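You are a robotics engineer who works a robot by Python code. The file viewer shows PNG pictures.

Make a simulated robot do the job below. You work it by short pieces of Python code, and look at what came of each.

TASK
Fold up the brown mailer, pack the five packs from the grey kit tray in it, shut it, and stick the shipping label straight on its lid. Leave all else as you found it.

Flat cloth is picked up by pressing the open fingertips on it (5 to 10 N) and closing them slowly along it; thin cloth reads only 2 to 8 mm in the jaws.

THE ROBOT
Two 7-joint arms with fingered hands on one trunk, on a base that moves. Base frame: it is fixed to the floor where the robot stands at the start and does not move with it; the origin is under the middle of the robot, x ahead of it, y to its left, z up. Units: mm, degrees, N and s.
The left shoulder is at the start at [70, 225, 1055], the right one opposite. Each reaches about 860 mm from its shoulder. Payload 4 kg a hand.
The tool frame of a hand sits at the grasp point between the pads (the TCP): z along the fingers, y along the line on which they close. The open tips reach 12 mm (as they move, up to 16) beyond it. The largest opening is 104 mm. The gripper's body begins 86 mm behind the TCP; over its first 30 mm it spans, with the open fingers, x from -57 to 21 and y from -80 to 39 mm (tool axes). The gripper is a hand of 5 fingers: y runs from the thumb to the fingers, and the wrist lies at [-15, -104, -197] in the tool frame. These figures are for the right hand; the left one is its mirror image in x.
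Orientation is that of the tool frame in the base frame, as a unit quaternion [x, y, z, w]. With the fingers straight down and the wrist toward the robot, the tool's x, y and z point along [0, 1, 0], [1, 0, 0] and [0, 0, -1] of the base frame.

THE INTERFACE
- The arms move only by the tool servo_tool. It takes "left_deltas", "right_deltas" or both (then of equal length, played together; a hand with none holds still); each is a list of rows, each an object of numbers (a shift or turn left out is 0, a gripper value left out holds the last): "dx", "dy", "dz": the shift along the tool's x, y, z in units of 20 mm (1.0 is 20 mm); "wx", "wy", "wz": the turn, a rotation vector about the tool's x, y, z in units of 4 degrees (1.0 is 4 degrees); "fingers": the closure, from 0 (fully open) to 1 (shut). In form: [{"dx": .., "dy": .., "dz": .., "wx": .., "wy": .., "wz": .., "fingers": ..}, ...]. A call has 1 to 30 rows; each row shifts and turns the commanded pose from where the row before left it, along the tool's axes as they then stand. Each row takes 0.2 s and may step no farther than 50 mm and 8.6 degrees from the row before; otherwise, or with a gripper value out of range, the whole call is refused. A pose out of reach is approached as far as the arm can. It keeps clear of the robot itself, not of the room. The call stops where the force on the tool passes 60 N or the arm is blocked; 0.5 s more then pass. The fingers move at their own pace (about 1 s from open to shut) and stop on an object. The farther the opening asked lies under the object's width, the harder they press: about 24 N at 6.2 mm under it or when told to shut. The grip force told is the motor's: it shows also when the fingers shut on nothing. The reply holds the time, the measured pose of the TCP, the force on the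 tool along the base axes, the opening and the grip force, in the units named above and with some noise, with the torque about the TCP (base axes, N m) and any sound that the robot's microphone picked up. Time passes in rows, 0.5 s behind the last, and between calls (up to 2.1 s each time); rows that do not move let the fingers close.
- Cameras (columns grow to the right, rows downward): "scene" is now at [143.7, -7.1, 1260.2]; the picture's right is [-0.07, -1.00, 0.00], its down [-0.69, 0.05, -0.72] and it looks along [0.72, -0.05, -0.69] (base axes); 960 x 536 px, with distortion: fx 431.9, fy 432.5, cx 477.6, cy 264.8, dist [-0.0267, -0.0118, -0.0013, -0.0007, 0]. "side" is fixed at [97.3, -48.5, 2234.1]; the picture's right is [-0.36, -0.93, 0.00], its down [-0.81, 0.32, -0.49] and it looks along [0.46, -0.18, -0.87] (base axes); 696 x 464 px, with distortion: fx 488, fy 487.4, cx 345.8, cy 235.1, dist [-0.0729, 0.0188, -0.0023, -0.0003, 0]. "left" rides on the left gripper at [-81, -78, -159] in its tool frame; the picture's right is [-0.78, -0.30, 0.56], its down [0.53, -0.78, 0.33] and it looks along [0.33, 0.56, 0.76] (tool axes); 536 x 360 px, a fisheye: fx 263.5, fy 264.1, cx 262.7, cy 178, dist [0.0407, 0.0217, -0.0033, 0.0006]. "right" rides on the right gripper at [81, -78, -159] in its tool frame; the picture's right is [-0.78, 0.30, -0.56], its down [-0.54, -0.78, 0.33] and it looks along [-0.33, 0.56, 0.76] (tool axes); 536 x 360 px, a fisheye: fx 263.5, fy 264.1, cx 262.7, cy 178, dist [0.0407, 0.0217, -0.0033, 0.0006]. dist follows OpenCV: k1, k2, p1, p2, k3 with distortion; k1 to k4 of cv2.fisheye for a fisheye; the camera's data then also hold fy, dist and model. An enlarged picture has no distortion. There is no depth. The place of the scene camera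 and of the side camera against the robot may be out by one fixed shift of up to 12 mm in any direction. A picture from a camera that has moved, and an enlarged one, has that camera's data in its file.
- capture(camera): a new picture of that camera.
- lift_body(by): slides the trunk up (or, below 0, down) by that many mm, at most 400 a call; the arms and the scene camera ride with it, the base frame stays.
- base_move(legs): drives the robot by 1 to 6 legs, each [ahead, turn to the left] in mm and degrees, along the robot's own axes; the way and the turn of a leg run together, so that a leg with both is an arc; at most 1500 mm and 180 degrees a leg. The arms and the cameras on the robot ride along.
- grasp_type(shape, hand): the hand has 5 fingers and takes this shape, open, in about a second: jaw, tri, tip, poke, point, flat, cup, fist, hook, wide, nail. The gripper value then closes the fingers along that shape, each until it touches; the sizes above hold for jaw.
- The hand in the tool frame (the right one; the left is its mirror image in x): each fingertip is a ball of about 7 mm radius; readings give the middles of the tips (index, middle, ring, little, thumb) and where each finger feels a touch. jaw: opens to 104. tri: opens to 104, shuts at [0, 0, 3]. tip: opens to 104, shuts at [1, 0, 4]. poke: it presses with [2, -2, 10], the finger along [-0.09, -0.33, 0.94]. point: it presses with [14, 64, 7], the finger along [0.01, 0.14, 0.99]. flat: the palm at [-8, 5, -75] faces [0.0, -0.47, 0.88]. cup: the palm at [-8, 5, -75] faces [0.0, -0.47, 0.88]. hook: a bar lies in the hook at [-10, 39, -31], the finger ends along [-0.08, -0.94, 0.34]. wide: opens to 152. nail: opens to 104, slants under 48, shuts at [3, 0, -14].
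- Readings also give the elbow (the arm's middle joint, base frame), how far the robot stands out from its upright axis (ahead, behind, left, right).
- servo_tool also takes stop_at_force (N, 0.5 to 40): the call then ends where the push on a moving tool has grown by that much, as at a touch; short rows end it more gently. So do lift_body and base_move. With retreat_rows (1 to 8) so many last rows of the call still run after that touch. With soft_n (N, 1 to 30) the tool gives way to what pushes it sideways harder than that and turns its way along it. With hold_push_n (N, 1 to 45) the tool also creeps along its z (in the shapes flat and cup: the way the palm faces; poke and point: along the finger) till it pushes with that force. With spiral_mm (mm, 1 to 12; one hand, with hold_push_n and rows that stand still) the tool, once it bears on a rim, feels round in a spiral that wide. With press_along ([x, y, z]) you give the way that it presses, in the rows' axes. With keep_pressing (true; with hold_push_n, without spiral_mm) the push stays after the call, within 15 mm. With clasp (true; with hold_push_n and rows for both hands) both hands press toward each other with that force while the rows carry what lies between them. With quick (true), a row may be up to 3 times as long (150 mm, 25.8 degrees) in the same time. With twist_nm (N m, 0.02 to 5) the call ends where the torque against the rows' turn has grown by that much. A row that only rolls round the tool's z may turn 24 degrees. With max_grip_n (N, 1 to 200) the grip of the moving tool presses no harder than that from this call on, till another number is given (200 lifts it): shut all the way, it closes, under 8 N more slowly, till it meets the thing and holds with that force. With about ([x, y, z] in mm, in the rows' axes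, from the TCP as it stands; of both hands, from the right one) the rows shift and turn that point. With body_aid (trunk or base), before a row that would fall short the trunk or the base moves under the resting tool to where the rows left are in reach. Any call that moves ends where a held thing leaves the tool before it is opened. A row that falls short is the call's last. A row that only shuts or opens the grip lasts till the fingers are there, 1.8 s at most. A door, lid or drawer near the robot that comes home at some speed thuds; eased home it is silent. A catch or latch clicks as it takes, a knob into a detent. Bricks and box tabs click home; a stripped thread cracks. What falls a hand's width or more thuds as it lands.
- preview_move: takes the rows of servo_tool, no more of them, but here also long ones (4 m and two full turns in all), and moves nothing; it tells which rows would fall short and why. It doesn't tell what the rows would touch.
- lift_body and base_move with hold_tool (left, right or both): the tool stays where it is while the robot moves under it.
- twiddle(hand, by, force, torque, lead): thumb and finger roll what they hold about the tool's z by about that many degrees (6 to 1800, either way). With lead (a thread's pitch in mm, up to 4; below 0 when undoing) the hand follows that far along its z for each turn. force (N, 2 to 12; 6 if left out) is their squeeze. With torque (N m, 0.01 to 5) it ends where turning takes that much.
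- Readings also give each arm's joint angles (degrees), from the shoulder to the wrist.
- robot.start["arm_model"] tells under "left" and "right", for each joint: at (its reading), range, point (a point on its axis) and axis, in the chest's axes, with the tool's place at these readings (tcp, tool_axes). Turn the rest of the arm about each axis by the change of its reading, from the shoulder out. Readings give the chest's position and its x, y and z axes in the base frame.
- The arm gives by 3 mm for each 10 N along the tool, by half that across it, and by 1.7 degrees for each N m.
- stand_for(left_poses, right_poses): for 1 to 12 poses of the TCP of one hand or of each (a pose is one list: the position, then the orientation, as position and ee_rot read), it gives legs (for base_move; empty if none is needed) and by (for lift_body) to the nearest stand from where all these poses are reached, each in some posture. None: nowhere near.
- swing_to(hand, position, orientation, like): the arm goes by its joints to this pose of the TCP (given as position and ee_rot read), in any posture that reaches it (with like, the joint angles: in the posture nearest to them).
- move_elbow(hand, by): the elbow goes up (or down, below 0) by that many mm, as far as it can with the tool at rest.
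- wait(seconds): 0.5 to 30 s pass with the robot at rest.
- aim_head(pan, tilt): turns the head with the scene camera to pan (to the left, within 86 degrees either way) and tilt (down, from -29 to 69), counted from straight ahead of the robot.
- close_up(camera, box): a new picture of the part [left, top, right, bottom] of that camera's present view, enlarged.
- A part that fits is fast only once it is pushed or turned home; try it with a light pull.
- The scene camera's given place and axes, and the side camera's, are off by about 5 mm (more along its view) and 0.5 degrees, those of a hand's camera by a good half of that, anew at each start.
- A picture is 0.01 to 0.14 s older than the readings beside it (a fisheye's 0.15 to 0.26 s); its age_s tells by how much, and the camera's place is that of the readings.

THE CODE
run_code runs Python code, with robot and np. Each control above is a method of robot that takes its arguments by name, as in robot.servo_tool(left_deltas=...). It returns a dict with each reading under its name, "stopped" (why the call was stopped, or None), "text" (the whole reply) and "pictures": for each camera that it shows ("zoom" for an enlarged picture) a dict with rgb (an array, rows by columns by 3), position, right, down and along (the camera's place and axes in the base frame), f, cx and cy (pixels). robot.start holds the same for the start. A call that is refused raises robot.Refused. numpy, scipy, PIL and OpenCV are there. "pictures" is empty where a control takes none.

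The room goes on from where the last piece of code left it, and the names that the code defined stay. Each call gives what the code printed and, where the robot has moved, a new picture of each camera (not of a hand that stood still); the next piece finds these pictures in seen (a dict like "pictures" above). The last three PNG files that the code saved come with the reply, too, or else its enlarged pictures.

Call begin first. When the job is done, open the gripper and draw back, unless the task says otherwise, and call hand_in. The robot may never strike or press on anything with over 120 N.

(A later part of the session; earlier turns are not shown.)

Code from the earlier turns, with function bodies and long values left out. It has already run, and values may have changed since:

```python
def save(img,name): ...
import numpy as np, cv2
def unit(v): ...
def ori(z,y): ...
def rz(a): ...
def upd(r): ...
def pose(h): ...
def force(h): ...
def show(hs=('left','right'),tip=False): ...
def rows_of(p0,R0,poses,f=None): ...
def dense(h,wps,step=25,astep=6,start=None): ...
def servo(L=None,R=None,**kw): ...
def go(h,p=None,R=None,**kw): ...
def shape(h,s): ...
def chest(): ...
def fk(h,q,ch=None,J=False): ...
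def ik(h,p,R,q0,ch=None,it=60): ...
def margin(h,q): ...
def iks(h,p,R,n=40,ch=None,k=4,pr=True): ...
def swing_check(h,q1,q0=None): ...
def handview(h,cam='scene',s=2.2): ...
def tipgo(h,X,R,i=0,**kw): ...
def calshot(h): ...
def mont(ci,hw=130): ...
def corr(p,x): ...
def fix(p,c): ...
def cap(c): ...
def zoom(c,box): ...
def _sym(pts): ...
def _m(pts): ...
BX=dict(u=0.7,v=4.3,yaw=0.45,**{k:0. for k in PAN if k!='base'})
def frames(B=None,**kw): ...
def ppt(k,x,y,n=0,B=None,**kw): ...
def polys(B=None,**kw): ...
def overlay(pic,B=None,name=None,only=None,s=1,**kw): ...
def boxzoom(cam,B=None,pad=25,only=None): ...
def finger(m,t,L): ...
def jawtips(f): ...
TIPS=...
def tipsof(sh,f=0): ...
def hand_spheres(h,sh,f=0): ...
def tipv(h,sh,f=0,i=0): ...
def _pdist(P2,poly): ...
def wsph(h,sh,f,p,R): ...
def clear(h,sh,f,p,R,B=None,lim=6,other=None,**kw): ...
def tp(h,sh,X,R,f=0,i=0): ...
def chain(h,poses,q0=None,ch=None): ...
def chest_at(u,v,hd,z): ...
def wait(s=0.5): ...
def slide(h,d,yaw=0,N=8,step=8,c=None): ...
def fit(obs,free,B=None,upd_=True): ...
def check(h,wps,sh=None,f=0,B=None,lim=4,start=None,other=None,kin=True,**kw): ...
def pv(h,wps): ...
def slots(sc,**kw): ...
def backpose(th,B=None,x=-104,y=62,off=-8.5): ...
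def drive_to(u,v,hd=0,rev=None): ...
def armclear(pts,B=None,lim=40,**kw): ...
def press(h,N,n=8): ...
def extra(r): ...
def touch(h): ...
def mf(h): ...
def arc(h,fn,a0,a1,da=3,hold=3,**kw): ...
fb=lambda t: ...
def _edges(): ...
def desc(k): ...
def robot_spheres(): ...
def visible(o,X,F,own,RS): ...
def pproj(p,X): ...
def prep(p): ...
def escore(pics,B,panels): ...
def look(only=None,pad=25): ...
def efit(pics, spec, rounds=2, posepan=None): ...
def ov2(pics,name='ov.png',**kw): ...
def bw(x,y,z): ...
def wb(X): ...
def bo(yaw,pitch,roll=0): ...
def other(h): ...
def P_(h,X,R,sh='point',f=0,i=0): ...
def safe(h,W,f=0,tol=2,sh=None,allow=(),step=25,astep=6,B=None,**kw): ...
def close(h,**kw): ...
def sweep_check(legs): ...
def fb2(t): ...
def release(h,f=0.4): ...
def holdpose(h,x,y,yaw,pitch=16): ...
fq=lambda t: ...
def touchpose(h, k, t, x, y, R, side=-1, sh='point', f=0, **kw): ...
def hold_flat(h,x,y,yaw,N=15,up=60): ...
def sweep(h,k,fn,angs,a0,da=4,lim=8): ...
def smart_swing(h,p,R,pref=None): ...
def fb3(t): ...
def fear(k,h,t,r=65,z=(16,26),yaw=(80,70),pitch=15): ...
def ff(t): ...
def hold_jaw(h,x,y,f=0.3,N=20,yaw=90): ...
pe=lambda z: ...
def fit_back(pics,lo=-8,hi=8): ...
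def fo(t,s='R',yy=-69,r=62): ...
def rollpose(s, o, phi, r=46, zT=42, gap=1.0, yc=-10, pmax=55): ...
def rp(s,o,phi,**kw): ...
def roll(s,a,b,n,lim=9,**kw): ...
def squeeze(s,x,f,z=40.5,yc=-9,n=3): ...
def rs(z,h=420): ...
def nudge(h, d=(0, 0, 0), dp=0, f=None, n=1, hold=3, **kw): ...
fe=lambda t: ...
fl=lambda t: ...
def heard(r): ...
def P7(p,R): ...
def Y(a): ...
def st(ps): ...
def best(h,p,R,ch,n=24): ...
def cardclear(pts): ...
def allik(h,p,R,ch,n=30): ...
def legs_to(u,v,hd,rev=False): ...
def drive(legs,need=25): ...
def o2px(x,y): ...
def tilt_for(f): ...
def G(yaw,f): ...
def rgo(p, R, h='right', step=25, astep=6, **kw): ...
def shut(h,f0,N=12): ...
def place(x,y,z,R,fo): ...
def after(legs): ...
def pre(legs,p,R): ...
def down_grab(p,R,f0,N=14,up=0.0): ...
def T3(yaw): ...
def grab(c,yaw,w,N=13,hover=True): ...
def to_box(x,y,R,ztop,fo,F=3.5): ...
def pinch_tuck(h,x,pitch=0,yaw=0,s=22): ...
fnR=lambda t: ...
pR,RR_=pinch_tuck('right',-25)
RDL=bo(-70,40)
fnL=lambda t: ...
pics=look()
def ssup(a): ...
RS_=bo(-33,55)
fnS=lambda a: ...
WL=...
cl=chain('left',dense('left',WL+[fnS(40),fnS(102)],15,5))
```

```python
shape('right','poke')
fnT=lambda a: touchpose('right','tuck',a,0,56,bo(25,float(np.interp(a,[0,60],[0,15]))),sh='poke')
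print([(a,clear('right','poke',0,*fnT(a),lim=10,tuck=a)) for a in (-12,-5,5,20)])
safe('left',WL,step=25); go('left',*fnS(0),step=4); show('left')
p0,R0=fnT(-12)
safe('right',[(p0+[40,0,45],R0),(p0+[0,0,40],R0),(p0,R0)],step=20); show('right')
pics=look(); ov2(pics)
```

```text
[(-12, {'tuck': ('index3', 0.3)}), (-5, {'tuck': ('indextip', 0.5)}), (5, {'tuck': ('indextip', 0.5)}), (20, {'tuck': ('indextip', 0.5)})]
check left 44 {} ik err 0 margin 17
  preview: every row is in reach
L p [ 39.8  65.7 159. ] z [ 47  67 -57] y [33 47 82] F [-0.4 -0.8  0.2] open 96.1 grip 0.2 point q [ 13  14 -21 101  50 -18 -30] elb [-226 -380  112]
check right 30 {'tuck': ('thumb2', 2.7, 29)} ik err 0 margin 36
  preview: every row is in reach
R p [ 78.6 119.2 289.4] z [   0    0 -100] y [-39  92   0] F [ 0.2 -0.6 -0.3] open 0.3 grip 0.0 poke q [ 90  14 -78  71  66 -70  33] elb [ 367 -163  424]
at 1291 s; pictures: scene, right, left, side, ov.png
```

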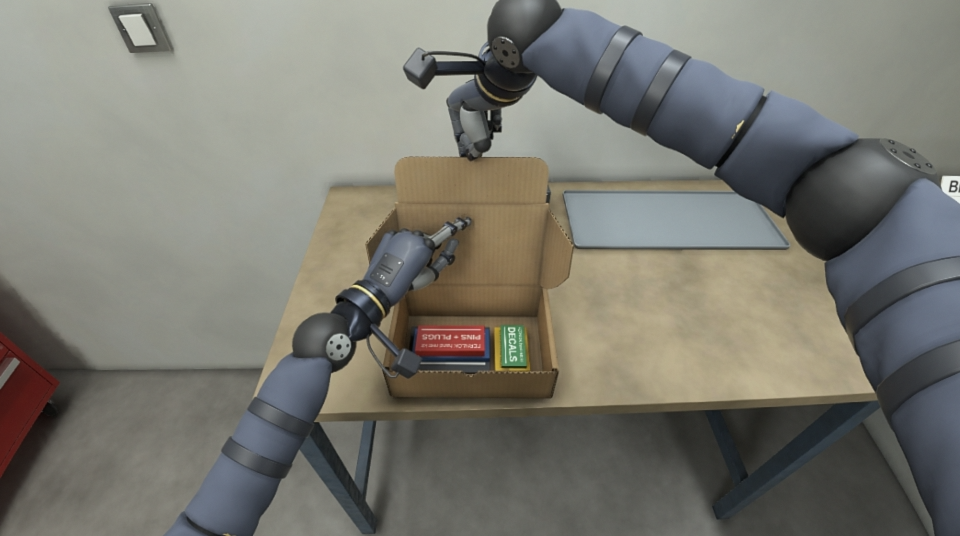

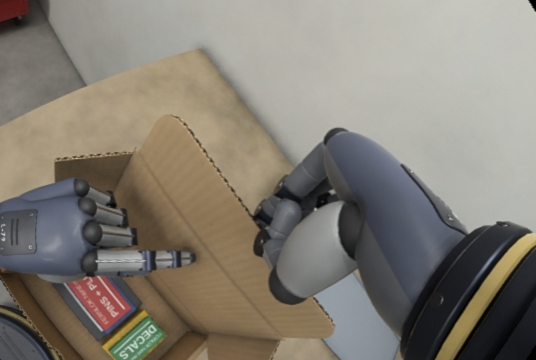

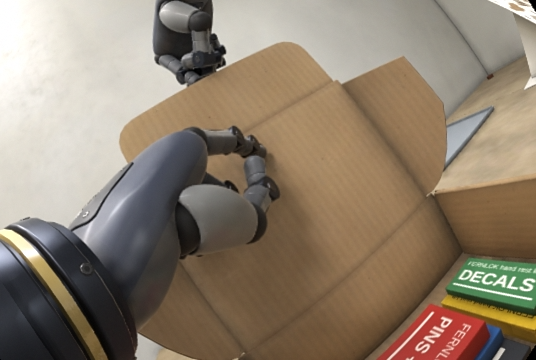

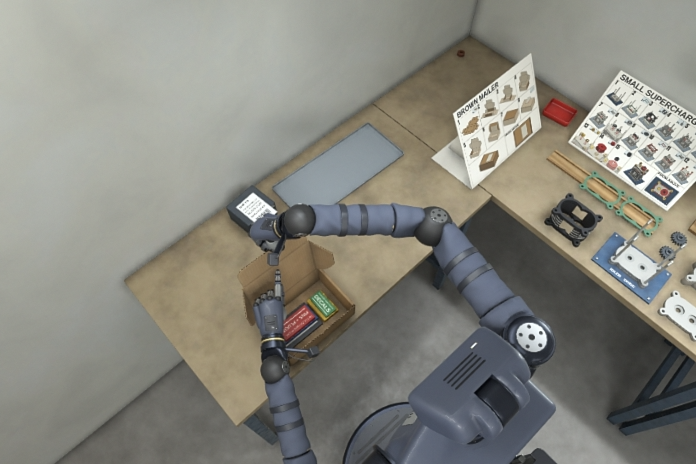

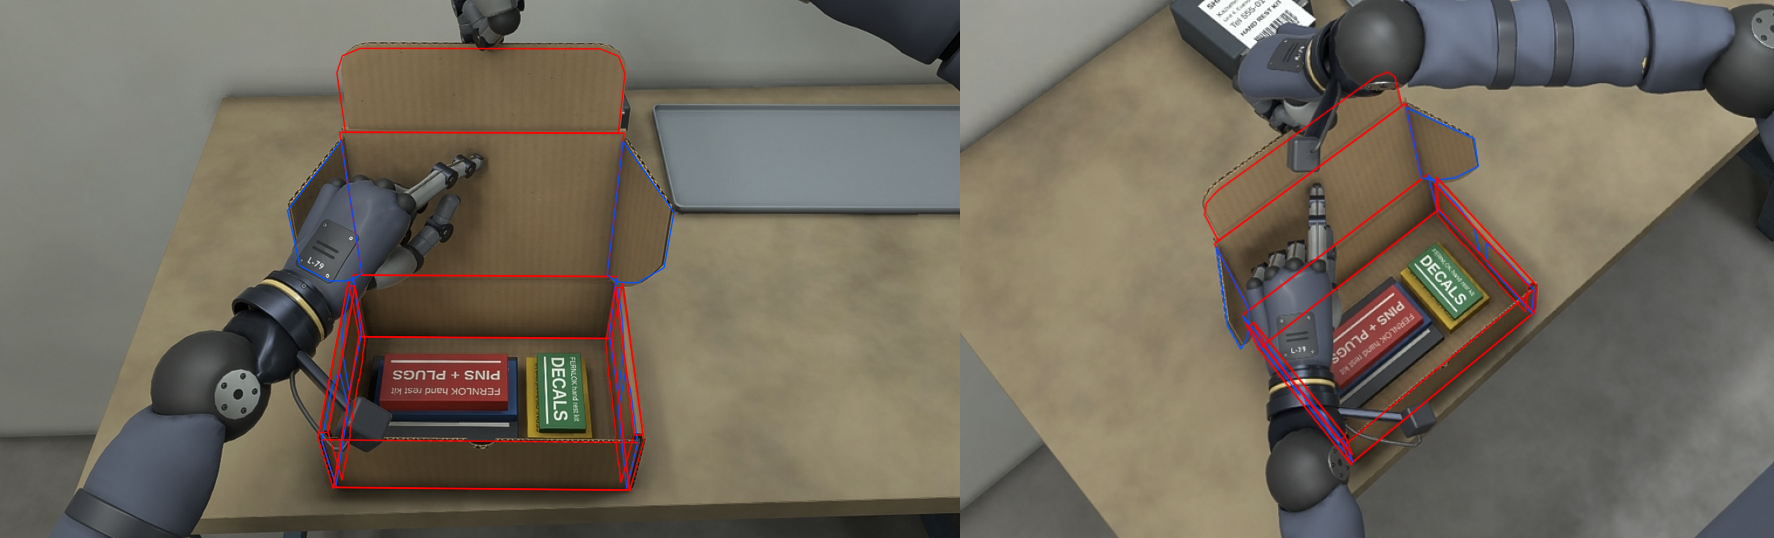

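```python
def duo(fL,fR,a0,a1,da=4,hold=3,lim=11,**kw):
    n=max(1,int(np.ceil(abs(a1-a0)/da))); A=np.linspace(a0,a1,n+1); rows={}
    for k,fn in (('L',fL),('R',fR)):
        if fn: P=[fn(a) for a in A]; rows[k]=rows_of(*P[0],P[1:])+[{}]*hold
    r=servo(**rows,**kw)
    Fs={h:(mf(h) if fn else force(h))@rz(BX['yaw']) for h,fn in (('left',fL),('right',fR))}
    print(a1,'L',Fs['left'].round(1),'R',Fs['right'].round(1),'err',[np.round(pose(h)[0]-fn(a1)[0],1).tolist() for h,fn in (('left',fL),('right',fR)) if fn])
    if r['stopped'] or max(np.linalg.norm(x) for x in Fs.values())>lim: raise RuntimeError('force')
a=-12
for b in (10,30,45,60):
    duo(fnS,fnT,a,b); a=b
BX['tuck']=60; pics=look(); ov2(pics); print(touch('left'),touch('right'))
```

```text
10 L [-1.5 -4.7  0.3] R [1.1 2.9 0.9] err [[0.3, -0.6, 2.4], [-3.8, -0.6, -0.2]]
30 L [-0.3 -8.7  1.5] R [-0.9  5.4  0.6] err [[-0.4, -3.2, 1.7], [-2.9, 0.2, 1.1]]
45 L [ 0.2 -8.   2.5] R [0.  5.5 0.9] err [[0.1, -2.6, 2.7], [-2.6, -1.9, -0.0]]
60 L [ 0.1 -7.8  4.1] R [0.4 5.  2.1] err [[0.0, -0.6, 5.2], [-3.6, -1.9, 2.3]]
[[-11.0, 68.5, 5.0], -, -, -, -] [[4.0, -5.0, 4.5], -, -, -, -]
at 1299 s; pictures: scene, right, left, side, ov.png
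```

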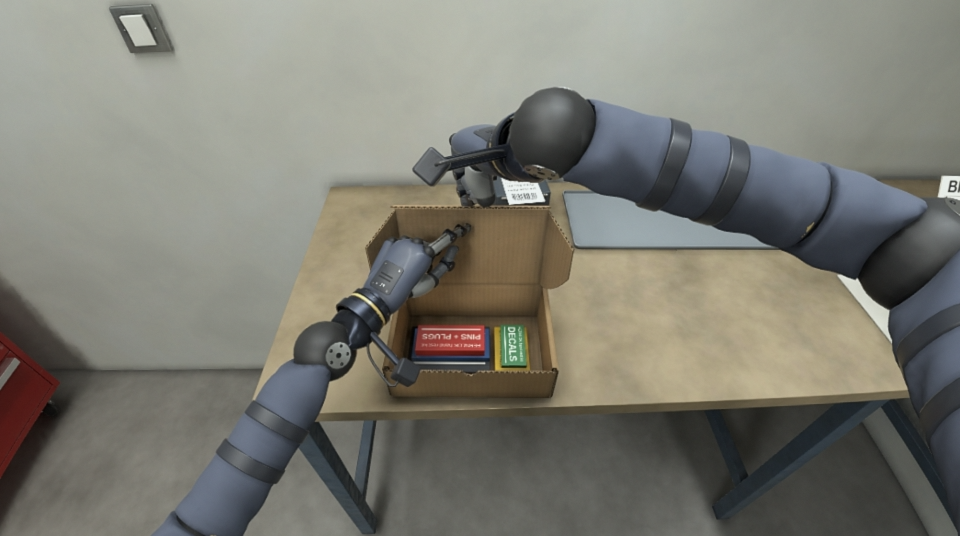

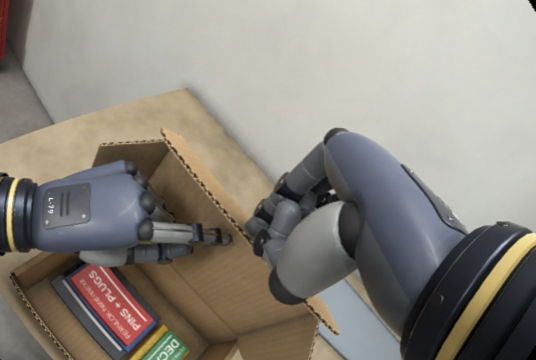

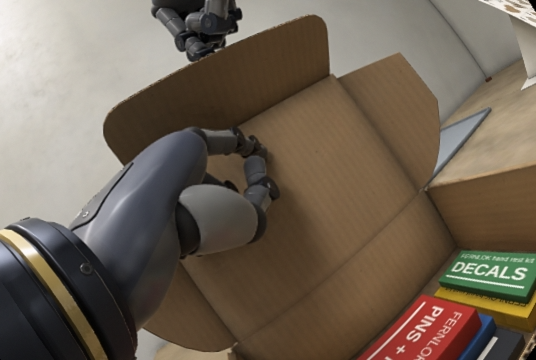

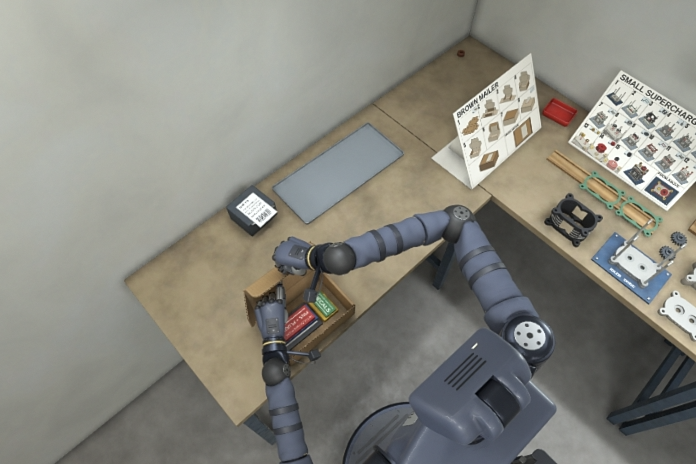

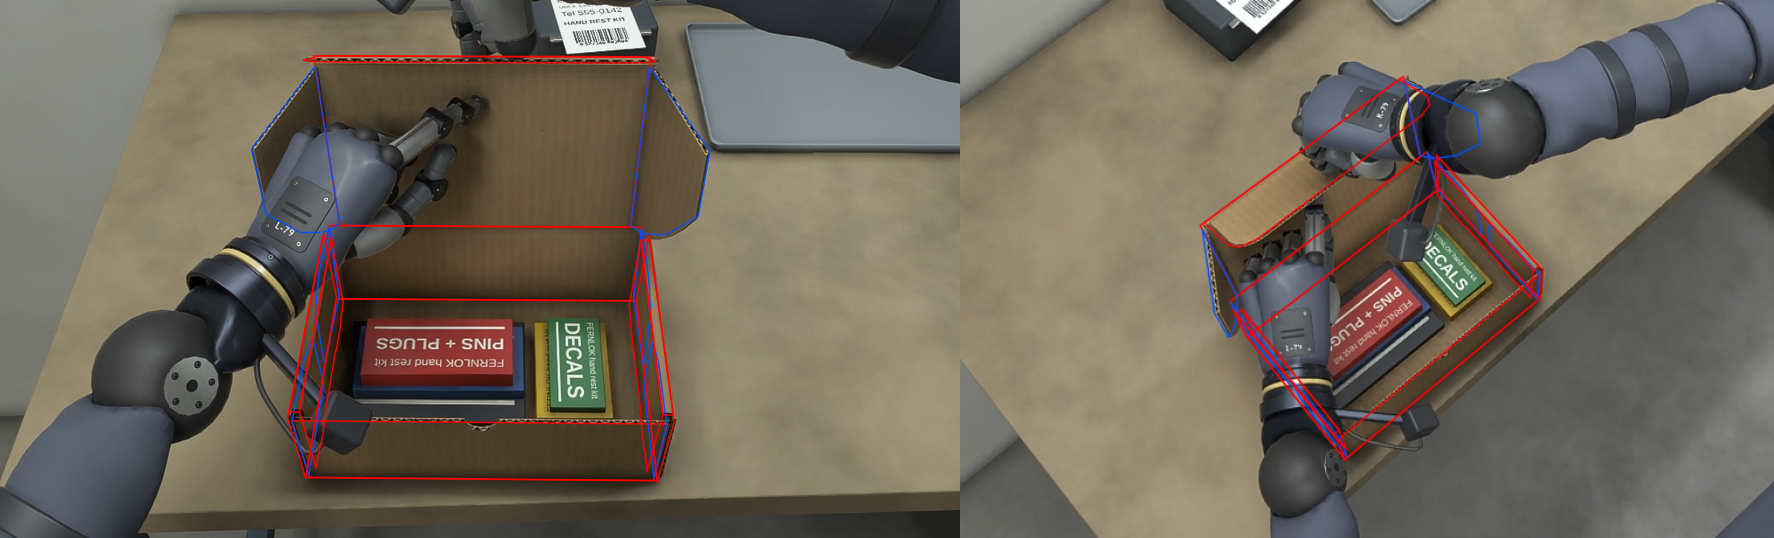

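```python
for b in (80,98):
    duo(fnS,fnT,a,b); a=b
BX['tuck']=96; pics=look(); efit(pics,{'tuck':10})
duo(None,fnT,98,75); duo(None,fnT,75,45)
BX['tuck']=62
safe('right',[(pose('right')[0]+[10,0,50],None),(bw(250,30,330),bo(40,15))],allow=('tuck',))
safe('left',[(pose('left')[0]+rz(BX['yaw'])@[-20,-100,5],RS_),(WL[0][0]+[0,0,-25],WL[0][1])],allow=('lid',))
pics=look(); efit(pics,{'pose':3,'back':4,'lid':8,'tuck':10,'dL':4,'dR':4}); ov2(pics); show()
```

```text
80 L [-0.4 -4.2  2. ] R [-0.6  1.8  3.2] err [[-0.5, -2.2, 2.9], [-3.4, -2.4, 2.1]]
98 L [ 0.1 -3.6  1.8] R [0.1 1.7 3. ] err [[-0.7, -1.0, 1.9], [-4.3, -3.1, 3.5]]
{'u': 74.5, 'v': -4.2, 'yaw': -2.2, 'back': 82.5, 'front': 88.5, 'eBL': 90.0, 'eBR': 90.0, 'eFR': 90.0, 'eFL': 90.0, 'lid': 3.5, 'dL': 60.0, 'dR': 60.0, 'tuck': 93.0, 'oL': 90.0, 'sL': 90.0, 'iL': 90.0, 'oR': 88.5, 'sR': 90.0, 'iR': 90.0}
75 L [0.6 0.2 0.3] R [ 0.2 -0.1  1.6] err [[-2.2, -2.0, 1.7]]
45 L [ 0.9 -0.1  0. ] R [-0.3  0.  -0.2] err [[-3.8, -2.3, 1.3]]
check right 31 {} ik err 0 margin 37
  preview: every row is in reach
check left 29 {} ik err 0 margin 20
  preview: every row is in reach
{'u': 74.8, 'v': -3.6, 'yaw': -2.4, 'back': 82.5, 'front': 88.5, 'eBL': 90.0, 'eBR': 90.0, 'eFR': 90.0, 'eFL': 90.0, 'lid': 3.0, 'dL': 60.0, 'dR': 61.5, 'tuck': 57.5, 'oL': 90.0, 'sL': 90.0, 'iL': 90.0, 'oR': 88.5, 'sR': 90.0, 'iR': 90.0}
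L p [-138.1 -118.6  162.3] z [ 56  52 -64] y [47 44 76] F [ 0.5 -1.1  0.5] open 95.8 grip 0.0 point q [ -5  86 -39 123  56  29   2] elb [-480 -449  387]
R p [326.1  15.8 330.5] z [-15  20 -97] y [-59  77  25] F [-1.2 -0.3 -0.2] open 0.3 grip 0.0 poke q [ 80  65 -64 105  90 -56   0] elb [ 594 -341  402]
at 1313 s; pictures: scene, right, left, side, ov.png
```

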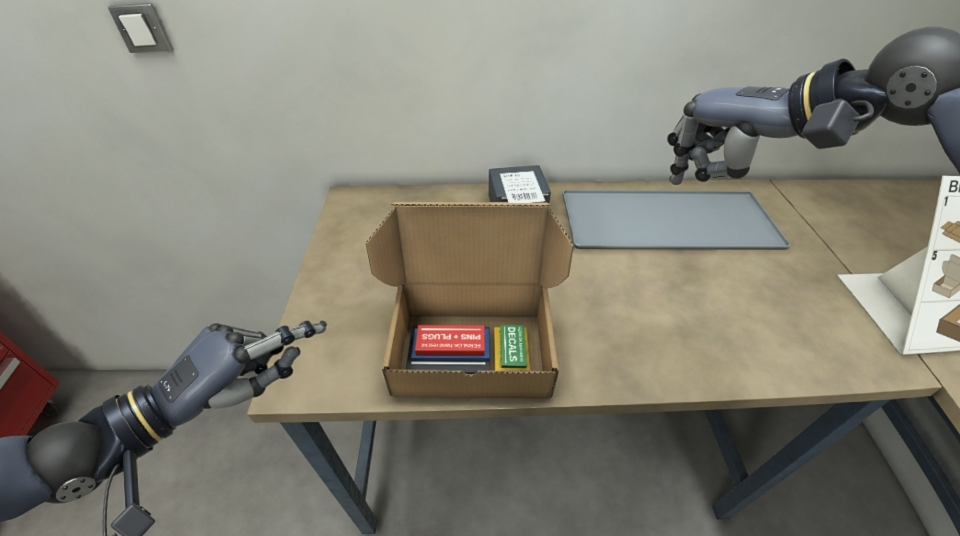

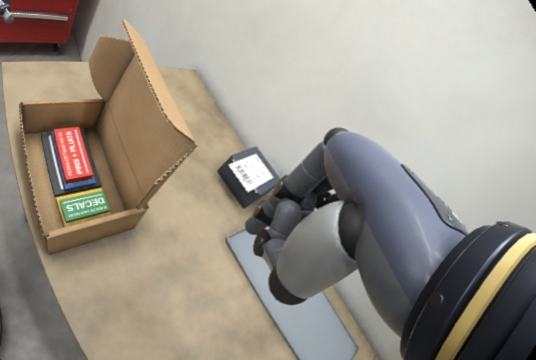

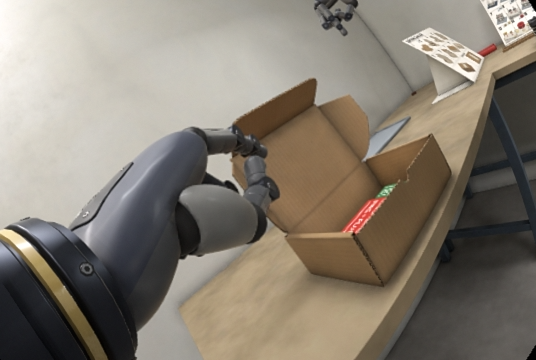

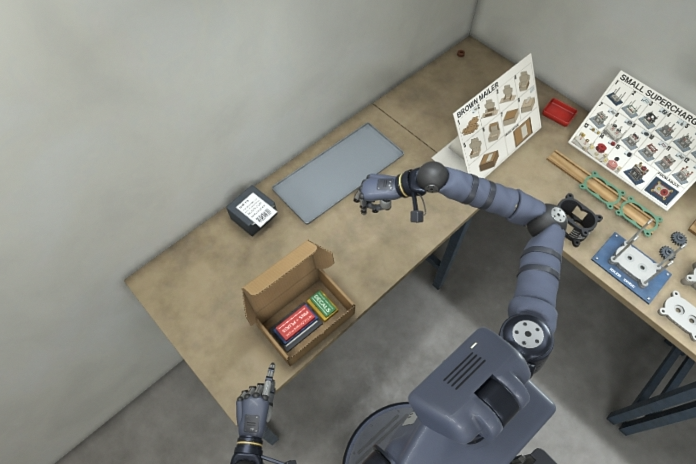

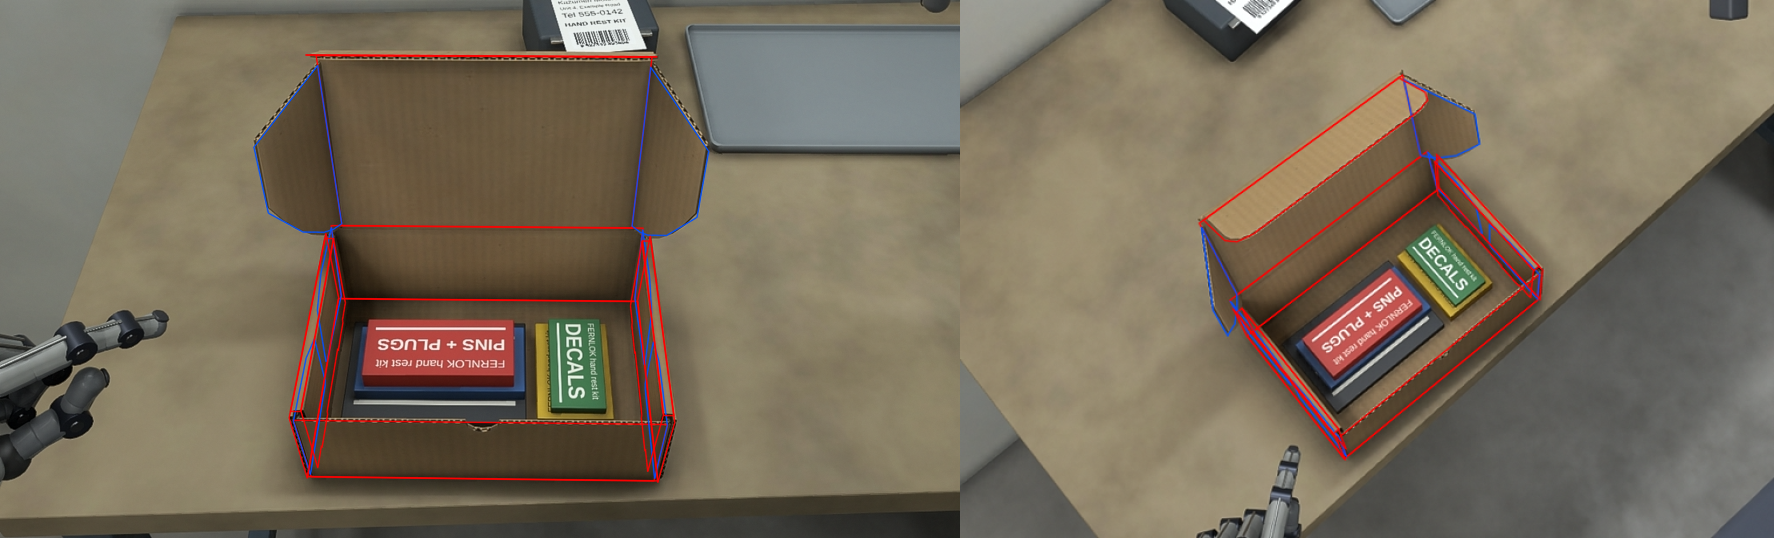

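```python
def lidB(d,back=None):
    b=float(np.interp(d,[-4,12],[82.5,89.5])) if back is None else back
    return dict(BX,back=b,lid=d+90-b)
FC=0.52
def corner(h,d,xt=116.5,nt=50,s=110,nf=-9.5,f=FC,dx=0,back=None):
    sg=1 if h=='right' else -1; o,Q=frames(lidB(d,back))['lid']
    tt=tipv(h,'jaw',f,4); tf=tipv(h,'jaw',f,1); sep=tf[1]-tt[1]
    dn=nf-nt; dxx=-np.sqrt(sep**2-dn**2)*sg
    y=unit(Q@[dxx,0,dn]); z=unit(Q@[sg*dn,0,-sg*dxx]); R=ori(z,y)
    return o+Q@[sg*(xt+dx),s,nt]-R@tt,R
for vv,cz in ((-490,380),(-470,340)):
  ch=chest_at(74,vv,-2.2,cz); print(vv,cz)
  for h in ('right','left'):
    q=None
    for d in (-4,20,40,55):
        p,R=corner(h,d); B=dict(lidB(d),dL=96,dR=96); c=clear(h,'jaw',FC,p,R,B,lim=12)
        if q is None:
            o=[x for x in iks(h,p,R,n=30,ch=ch,pr=False) if x[1][1]<80]; print([(round(x[0]),x[1].round().tolist()) for x in o[:3]]); q=o[0][1]
        q,e,pts=ik(h,p,R,q,ch); print('  ',h,d,c,round(e),round(margin(h,q)),q.round().tolist(),'wrist',wb(pts[5]).round(),'elb',wb(pts[3]).round())
```

```text
-490 380
[(38, [29.0, 15.0, -4.0, 77.0, 100.0, -77.0, 20.0]), (27, [80.0, 45.0, -112.0, 77.0, 26.0, 50.0, 145.0]), (27, [39.0, 37.0, -40.0, 77.0, 137.0, -55.0, 7.0])]
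   right -4 {'lid': ('indextip', 0.7), 'dR': ('thumbtip', 1.2)} 0 38 [29.0, 15.0, -4.0, 77.0, 100.0, -77.0, 20.0] wrist [329.  62. 176.] elb [ 325. -242.  111.]
   right 20 {'lid': ('indextip', 0.7), 'dR': ('thumbtip', 1.2)} 0 36 [20.0, 13.0, 1.0, 87.0, 103.0, -78.0, -3.0] wrist [329.  15. 156.] elb [ 318. -287.   84.]
   right 40 {'lid': ('indextip', 0.7), 'dR': ('thumbtip', 1.2)} 0 33 [15.0, 11.0, 4.0, 89.0, 106.0, -82.0, -26.0] wrist [329.  -7. 130.] elb [ 306. -312.   72.]
   right 55 {'lid': ('indextip', 0.7), 'dR': ('thumbtip', 1.2)} 0 29 [13.0, 9.0, 5.0, 87.0, 108.0, -86.0, -44.0] wrist [329. -17. 105.] elb [ 298. -324.   67.]
[(35, [30.0, 18.0, -3.0, 74.0, 104.0, -80.0, 18.0]), (29, [37.0, 37.0, -35.0, 74.0, 135.0, -61.0, 7.0]), (25, [80.0, 47.0, -112.0, 74.0, 24.0, 55.0, 147.0])]
   left -4 {'lid': ('indextip', 0.7), 'dL': ('thumbtip', 1.2)} 0 35 [30.0, 18.0, -3.0, 74.0, 104.0, -80.0, 18.0] wrist [-329.   62.  176.] elb [-307. -243.  118.]
   left 20 {'lid': ('indextip', 0.7), 'dL': ('thumbtip', 1.2)} 0 34 [21.0, 16.0, 3.0, 84.0, 107.0, -81.0, -4.0] wrist [-329.   15.  156.] elb [-300. -287.   91.]
   left 40 {'lid': ('indextip', 0.7), 'dL': ('thumbtip', 1.2)} 0 30 [16.0, 14.0, 6.0, 86.0, 109.0, -85.0, -27.0] wrist [-329.   -7.  129.] elb [-287. -310.   78.]
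   left 55 {'lid': ('indextip', 0.7), 'dL': ('thumbtip', 1.2)} 0 26 [14.0, 12.0, 8.0, 84.0, 111.0, -89.0, -44.0] wrist [-329.  -17.  105.] elb [-277. -322.   72.]
-470 340
[(42, [28.0, 20.0, -7.0, 87.0, 104.0, -73.0, 28.0]), (27, [39.0, 42.0, -40.0, 87.0, 137.0, -50.0, 13.0]), (25, [84.0, 50.0, -111.0, 87.0, 25.0, 45.0, 147.0])]
   right -4 {'lid': ('indextip', 0.7), 'dR': ('thumbtip', 1.2)} 0 42 [28.0, 20.0, -7.0, 87.0, 104.0, -73.0, 28.0] wrist [329.  62. 176.] elb [ 352. -231.   75.]
   right 20 {'lid': ('indextip', 0.7), 'dR': ('thumbtip', 1.2)} 0 41 [19.0, 18.0, -2.0, 96.0, 107.0, -73.0, 4.0] wrist [329.  15. 156.] elb [ 344. -276.   49.]
   right 40 {'lid': ('indextip', 0.7), 'dR': ('thumbtip', 1.2)} 0 38 [13.0, 15.0, 1.0, 98.0, 109.0, -76.0, -19.0] wrist [329.  -7. 130.] elb [ 329. -303.   34.]
   right 55 {'lid': ('indextip', 0.7), 'dR': ('thumbtip', 1.2)} 0 34 [10.0, 13.0, 3.0, 97.0, 111.0, -81.0, -37.0] wrist [329. -17. 105.] elb [ 317. -318.   27.]
[(39, [29.0, 23.0, -5.0, 84.0, 108.0, -76.0, 26.0]), (22, [85.0, 53.0, -112.0, 84.0, 22.0, 50.0, 150.0]), (22, [40.0, 45.0, -40.0, 84.0, 142.0, -55.0, 10.0])]
   left -4 {'lid': ('indextip', 0.7), 'dL': ('thumbtip', 1.2)} 0 39 [29.0, 23.0, -5.0, 84.0, 108.0, -76.0, 26.0] wrist [-329.   62.  176.] elb [-333. -234.   82.]
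   left 20 {'lid': ('indextip', 0.7), 'dL': ('thumbtip', 1.2)} 0 39 [19.0, 21.0, 1.0, 94.0, 110.0, -76.0, 3.0] wrist [-329.   15.  156.] elb [-324. -278.   55.]
   left 40 {'lid': ('indextip', 0.7), 'dL': ('thumbtip', 1.2)} 0 35 [14.0, 18.0, 4.0, 96.0, 112.0, -80.0, -20.0] wrist [-329.   -7.  129.] elb [-308. -304.   40.]
   left 55 {'lid': ('indextip', 0.7), 'dL': ('thumbtip', 1.2)} 0 30 [11.0, 15.0, 7.0, 95.0, 114.0, -85.0, -38.0] wrist [-329.  -17.  105.] elb [-295. -317.   32.]
at 1313 s; pictures: none, as the robot has not moved
```

```python
shape('right','jaw'); shape('left','jaw')
servo(L=[{'fingers':FC}]+[{}]*2,R=[{'fingers':FC}]+[{}]*2)
upd(robot.lift_body(by=380-chest()[0][2])); print(chest()[0])
for h,sg in (('right',1),('left',-1)):
    p,R=corner(h,-4); pp=p+rz(BX['yaw'])@[sg*130,-70,20]
    smart_swing(h,pp,R,pref=np.array([33,28,-15,75,110,-65,20])); show(h)
drive([[62,0]]); show()
pics=look(); efit(pics,{'pose':3,'lid':4})
```

```text
[  71.2 -549.3  383.1]
swing [ 48.   0. 210.] [ 30.  29.  -1.  70. 114. -86.  17.]
R p [311.9  -4.1 209.1] z [-93 -36   3] y [-36  93  -7] F [0.4 0.  1. ] open 49.8 grip 0.2 jaw q [ 36  46 -30  71 142 -71   6] elb [ 534 -343  198]
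swing [143.  25.  97.] [ 34.  26.   8.  64. 107. -95.  17.]
L p [-160.2   15.4  209.3] z [ 90 -44   3] y [44 90 -6] F [-0.1  0.5  0. ] open 50.0 grip 0.1 jaw q [ 44  51 -43  64 153 -74  -1] elb [-392 -304  234]
sweep (62, 'dL')
robot [  77.3 -484.8   -2.1]
L p [-158.2   77.4  210.8] z [ 90 -44   3] y [44 90 -6] F [ 0.  -0.8 -0.6] open 50.0 grip 0.1 jaw q [ 44  50 -43  64 152 -74  -1] elb [-394 -238  231]
R p [312.3  57.6 209.8] z [-93 -36   3] y [-36  93  -6] F [ 0.4 -0.7  0.8] open 49.8 grip 0.0 jaw q [ 36  46 -30  71 142 -71   6] elb [ 539 -282  206]
{'u': 74.7, 'v': -4.2, 'yaw': -2.2, 'back': 82.5, 'front': 88.5, 'eBL': 90.0, 'eBR': 90.0, 'eFR': 90.0, 'eFL': 90.0, 'lid': 3.0, 'dL': 60.0, 'dR': 61.5, 'tuck': 57.5, 'oL': 90.0, 'sL': 90.0, 'iL': 90.0, 'oR': 88.5, 'sR': 90.0, 'iR': 90.0}
at 1326 s; pictures: scene, right, left, side, 1238_zoom.png, 1240_zoom.png
```

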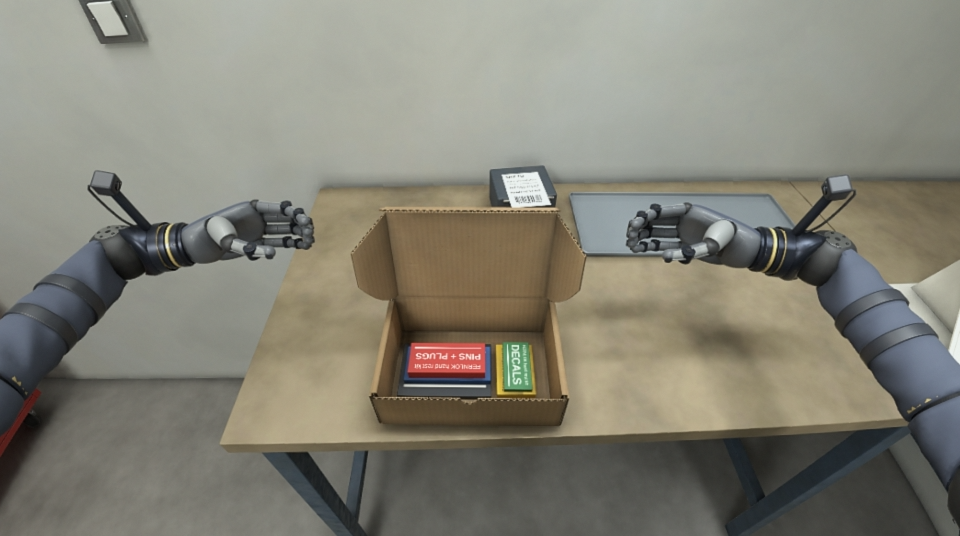

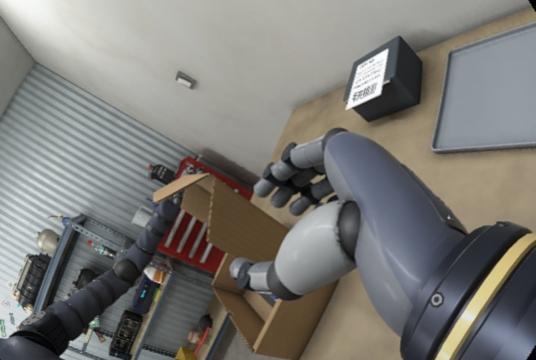

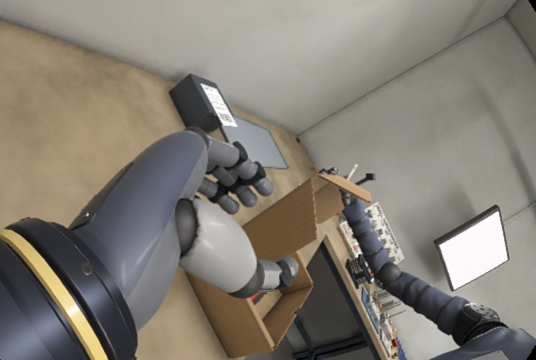

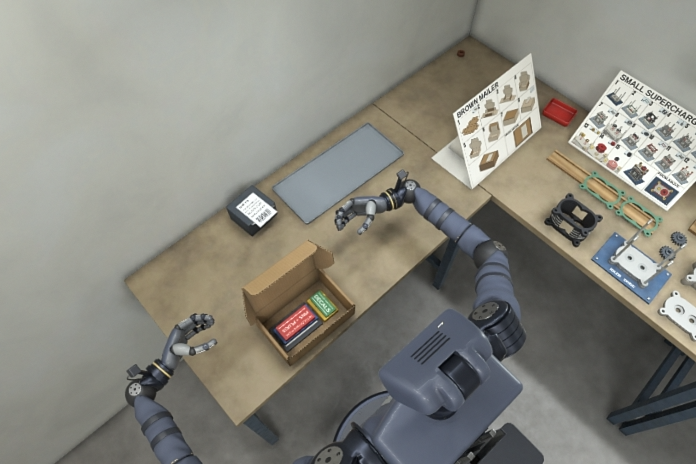

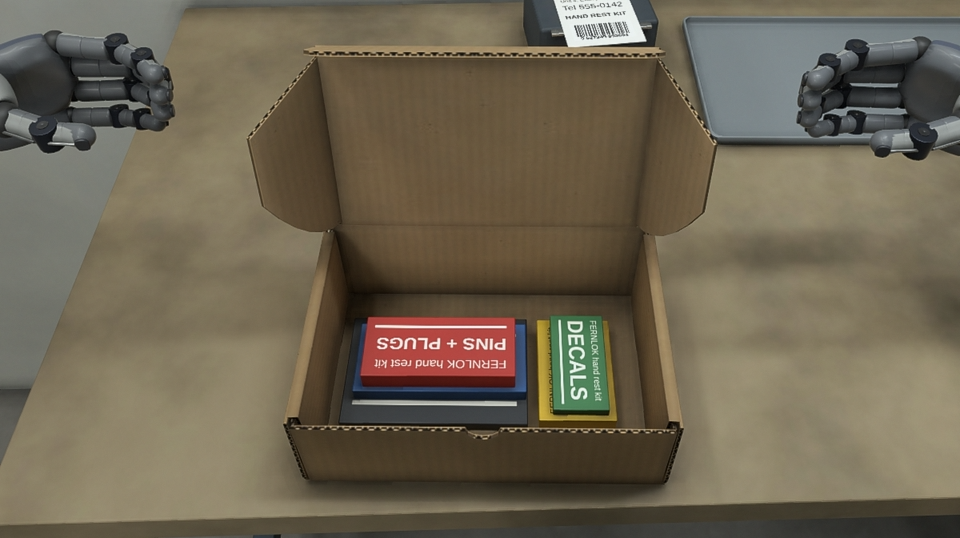

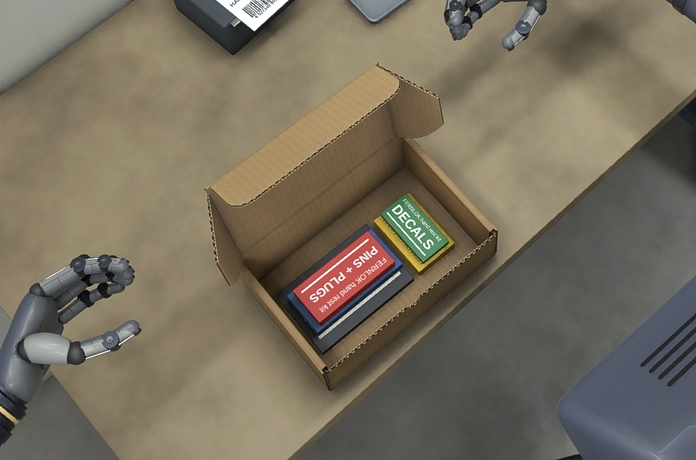

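```python
upd(robot.move_elbow(hand='left',by=-80)); upd(robot.move_elbow(hand='right',by=-60))
yb=rz(BX['yaw'])@[0,1,0]
def cin(h): return lambda t: (lambda p,R:(p+yb*4*min(1,t/15),R))(*corner(h,-4.5,dx=t))
for h in ('left','right'): safe(h,[cin(h)(50)],f=FC,step=15); go(h,*cin(h)(50))
show()
duo(cin('left'),cin('right'),50,20,da=5); duo(cin('left'),cin('right'),20,0,da=3)
print(touch('left'),touch('right'))
BX.update(dL=95,dR=95); pics=look(); efit(pics,{'lid':5,'dL':8,'dR':8}); ov2(pics)
```

```text
check left 9 {} ik err 0 margin 25
  preview: every row is in reach
check right 9 {} ik err 0 margin 31
  preview: every row is in reach
L p [-79.5  85.3 190.1] z [ 90 -43   3] y [44 90 -7] F [-1.5  0.2 -0.7] open 50.0 grip 0.1 jaw q [ 31  24  -3  70 110 -83  16] elb [-280 -228  132]
R p [233.5  74.4 189.2] z [-93 -37   3] y [-37  93  -7] F [-0.2  0.3 -0.2] open 49.8 grip 0.0 jaw q [ 30  23  -6  74 110 -78  17] elb [ 434 -257  126]
20 L [-0.6 -0.1 -0.2] R [0.7 0.1 0.1] err [[-2.3, -0.5, 0.2], [1.6, -0.0, -2.7]]
0 L [-1.7 -0.1  0.5] R [1.7 0.  0.1] err [[-2.3, 0.1, 0.2], [2.5, 0.3, -2.2]]
[-, -, -, -, [0.1, -30.1, 9.9]] [-, -, -, -, [0.4, -30.1, 9.1]]
{'u': 74.7, 'v': -4.2, 'yaw': -2.2, 'back': 82.5, 'front': 88.5, 'eBL': 90.0, 'eBR': 90.0, 'eFR': 90.0, 'eFL': 90.0, 'lid': 5.5, 'dL': 92.0, 'dR': 92.0, 'tuck': 57.5, 'oL': 90.0, 'sL': 90.0, 'iL': 90.0, 'oR': 88.5, 'sR': 90.0, 'iR': 90.0}
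at 1337 s; pictures: scene, right, left, side, ov.png
```

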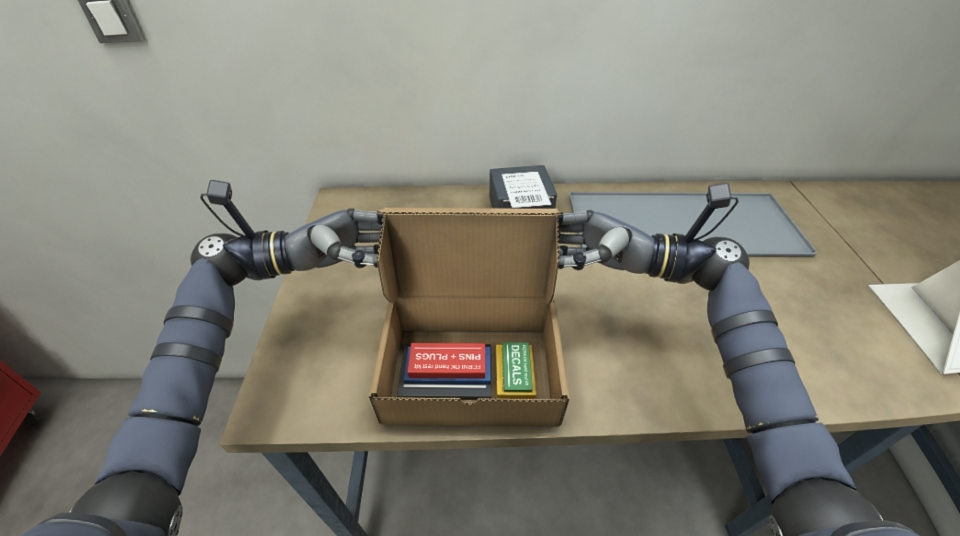

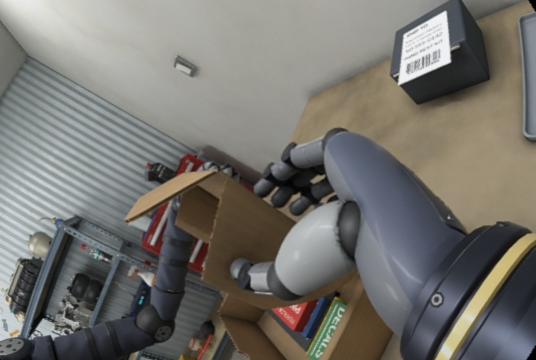

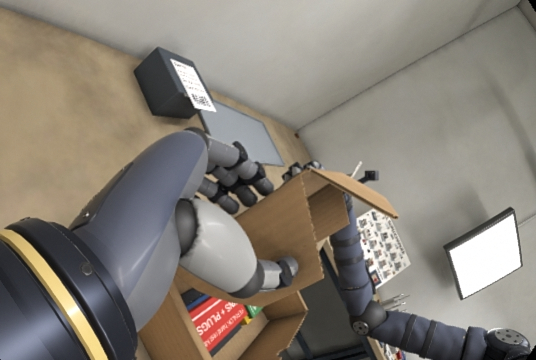

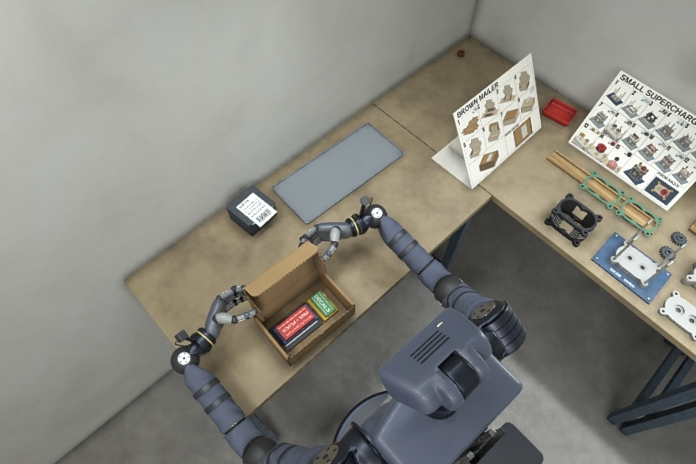

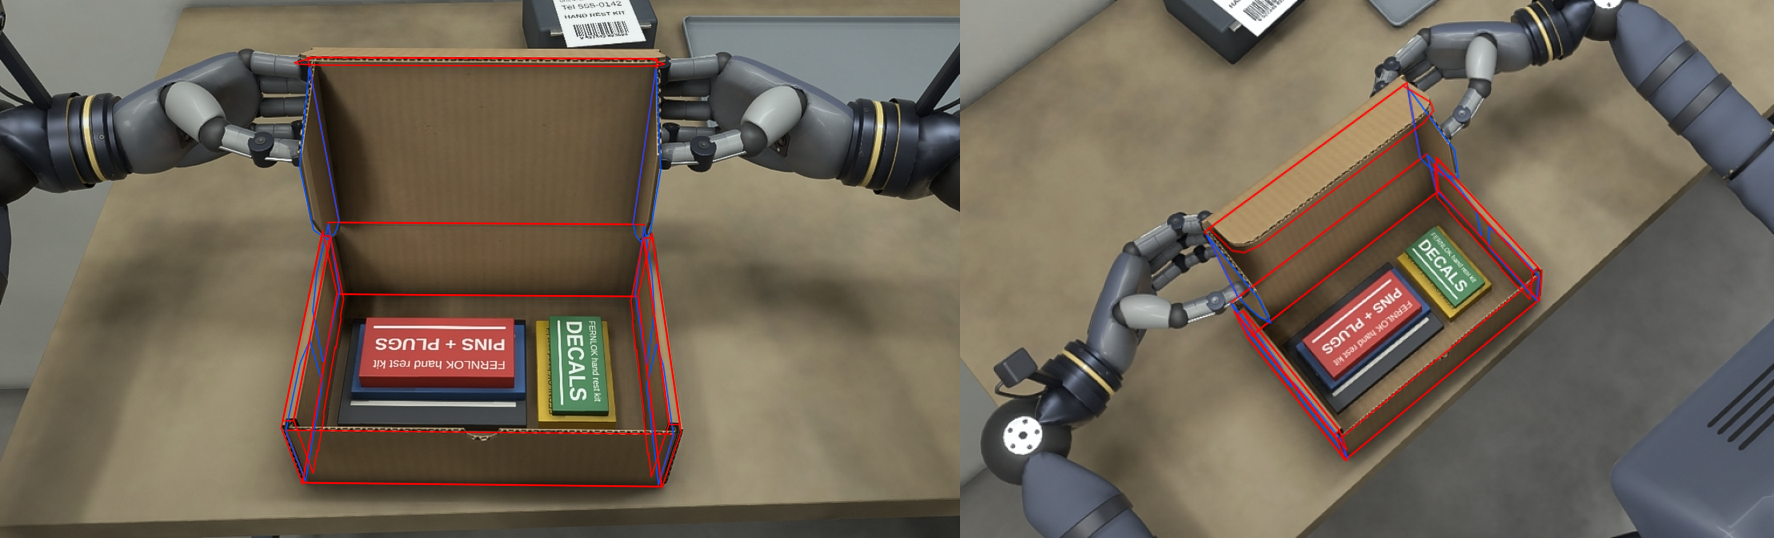

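```python
duo(cin('left'),cin('right'),0,-2.5,da=2.5)
cl_=lambda d: corner('left',d,dx=-2.5); cr_=lambda d: corner('right',d,dx=-2.5)
duo(cl_,cr_,-4.5,8,da=2.5); duo(cl_,cr_,8,18,da=2.5)
print(touch('left'),touch('right'))
BX.update(lidB(18)); BX.update(dL=95,dR=95); pics=look(); efit(pics,{'back':6,'lid':6,'dL':6,'dR':6}); ov2(pics)
z1=zoom('scene',[355,250,455,340]); z2=zoom('scene',[490,250,590,340]); save(np.hstack([z1['rgb'][:,200:760],z2['rgb'][:,200:760]]),'b.png')
```

```text
-2.5 L [-1.7  0.3  0.2] R [ 2.   0.3 -0.5] err [[-2.7, -0.3, -0.4], [1.6, 1.4, -1.9]]
8 L [-1.3  1.  -0.4] R [0.9 0.1 0.1] err [[-1.6, -1.5, 1.2], [0.0, -0.1, -0.3]]
18 L [-0.7  1.   0.5] R [1.  0.7 0.7] err [[-3.1, 0.2, 1.0], [1.6, 0.6, -1.5]]
[[-6.5, 27.0, 6.9], -, -, -, [0.7, -30.5, 9.5]] [-, -, -, -, [-0.4, -28.9, 8.4]]
{'u': 74.7, 'v': -4.2, 'yaw': -2.2, 'back': 82.5, 'front': 88.5, 'eBL': 90.0, 'eBR': 90.0, 'eFR': 90.0, 'eFL': 90.0, 'lid': 24.0, 'dL': 99.5, 'dR': 92.5, 'tuck': 57.5, 'oL': 90.0, 'sL': 90.0, 'iL': 90.0, 'oR': 88.5, 'sR': 90.0, 'iR': 90.0}
at 1342 s; pictures: scene, right, left, side, ov.png, b.png
```

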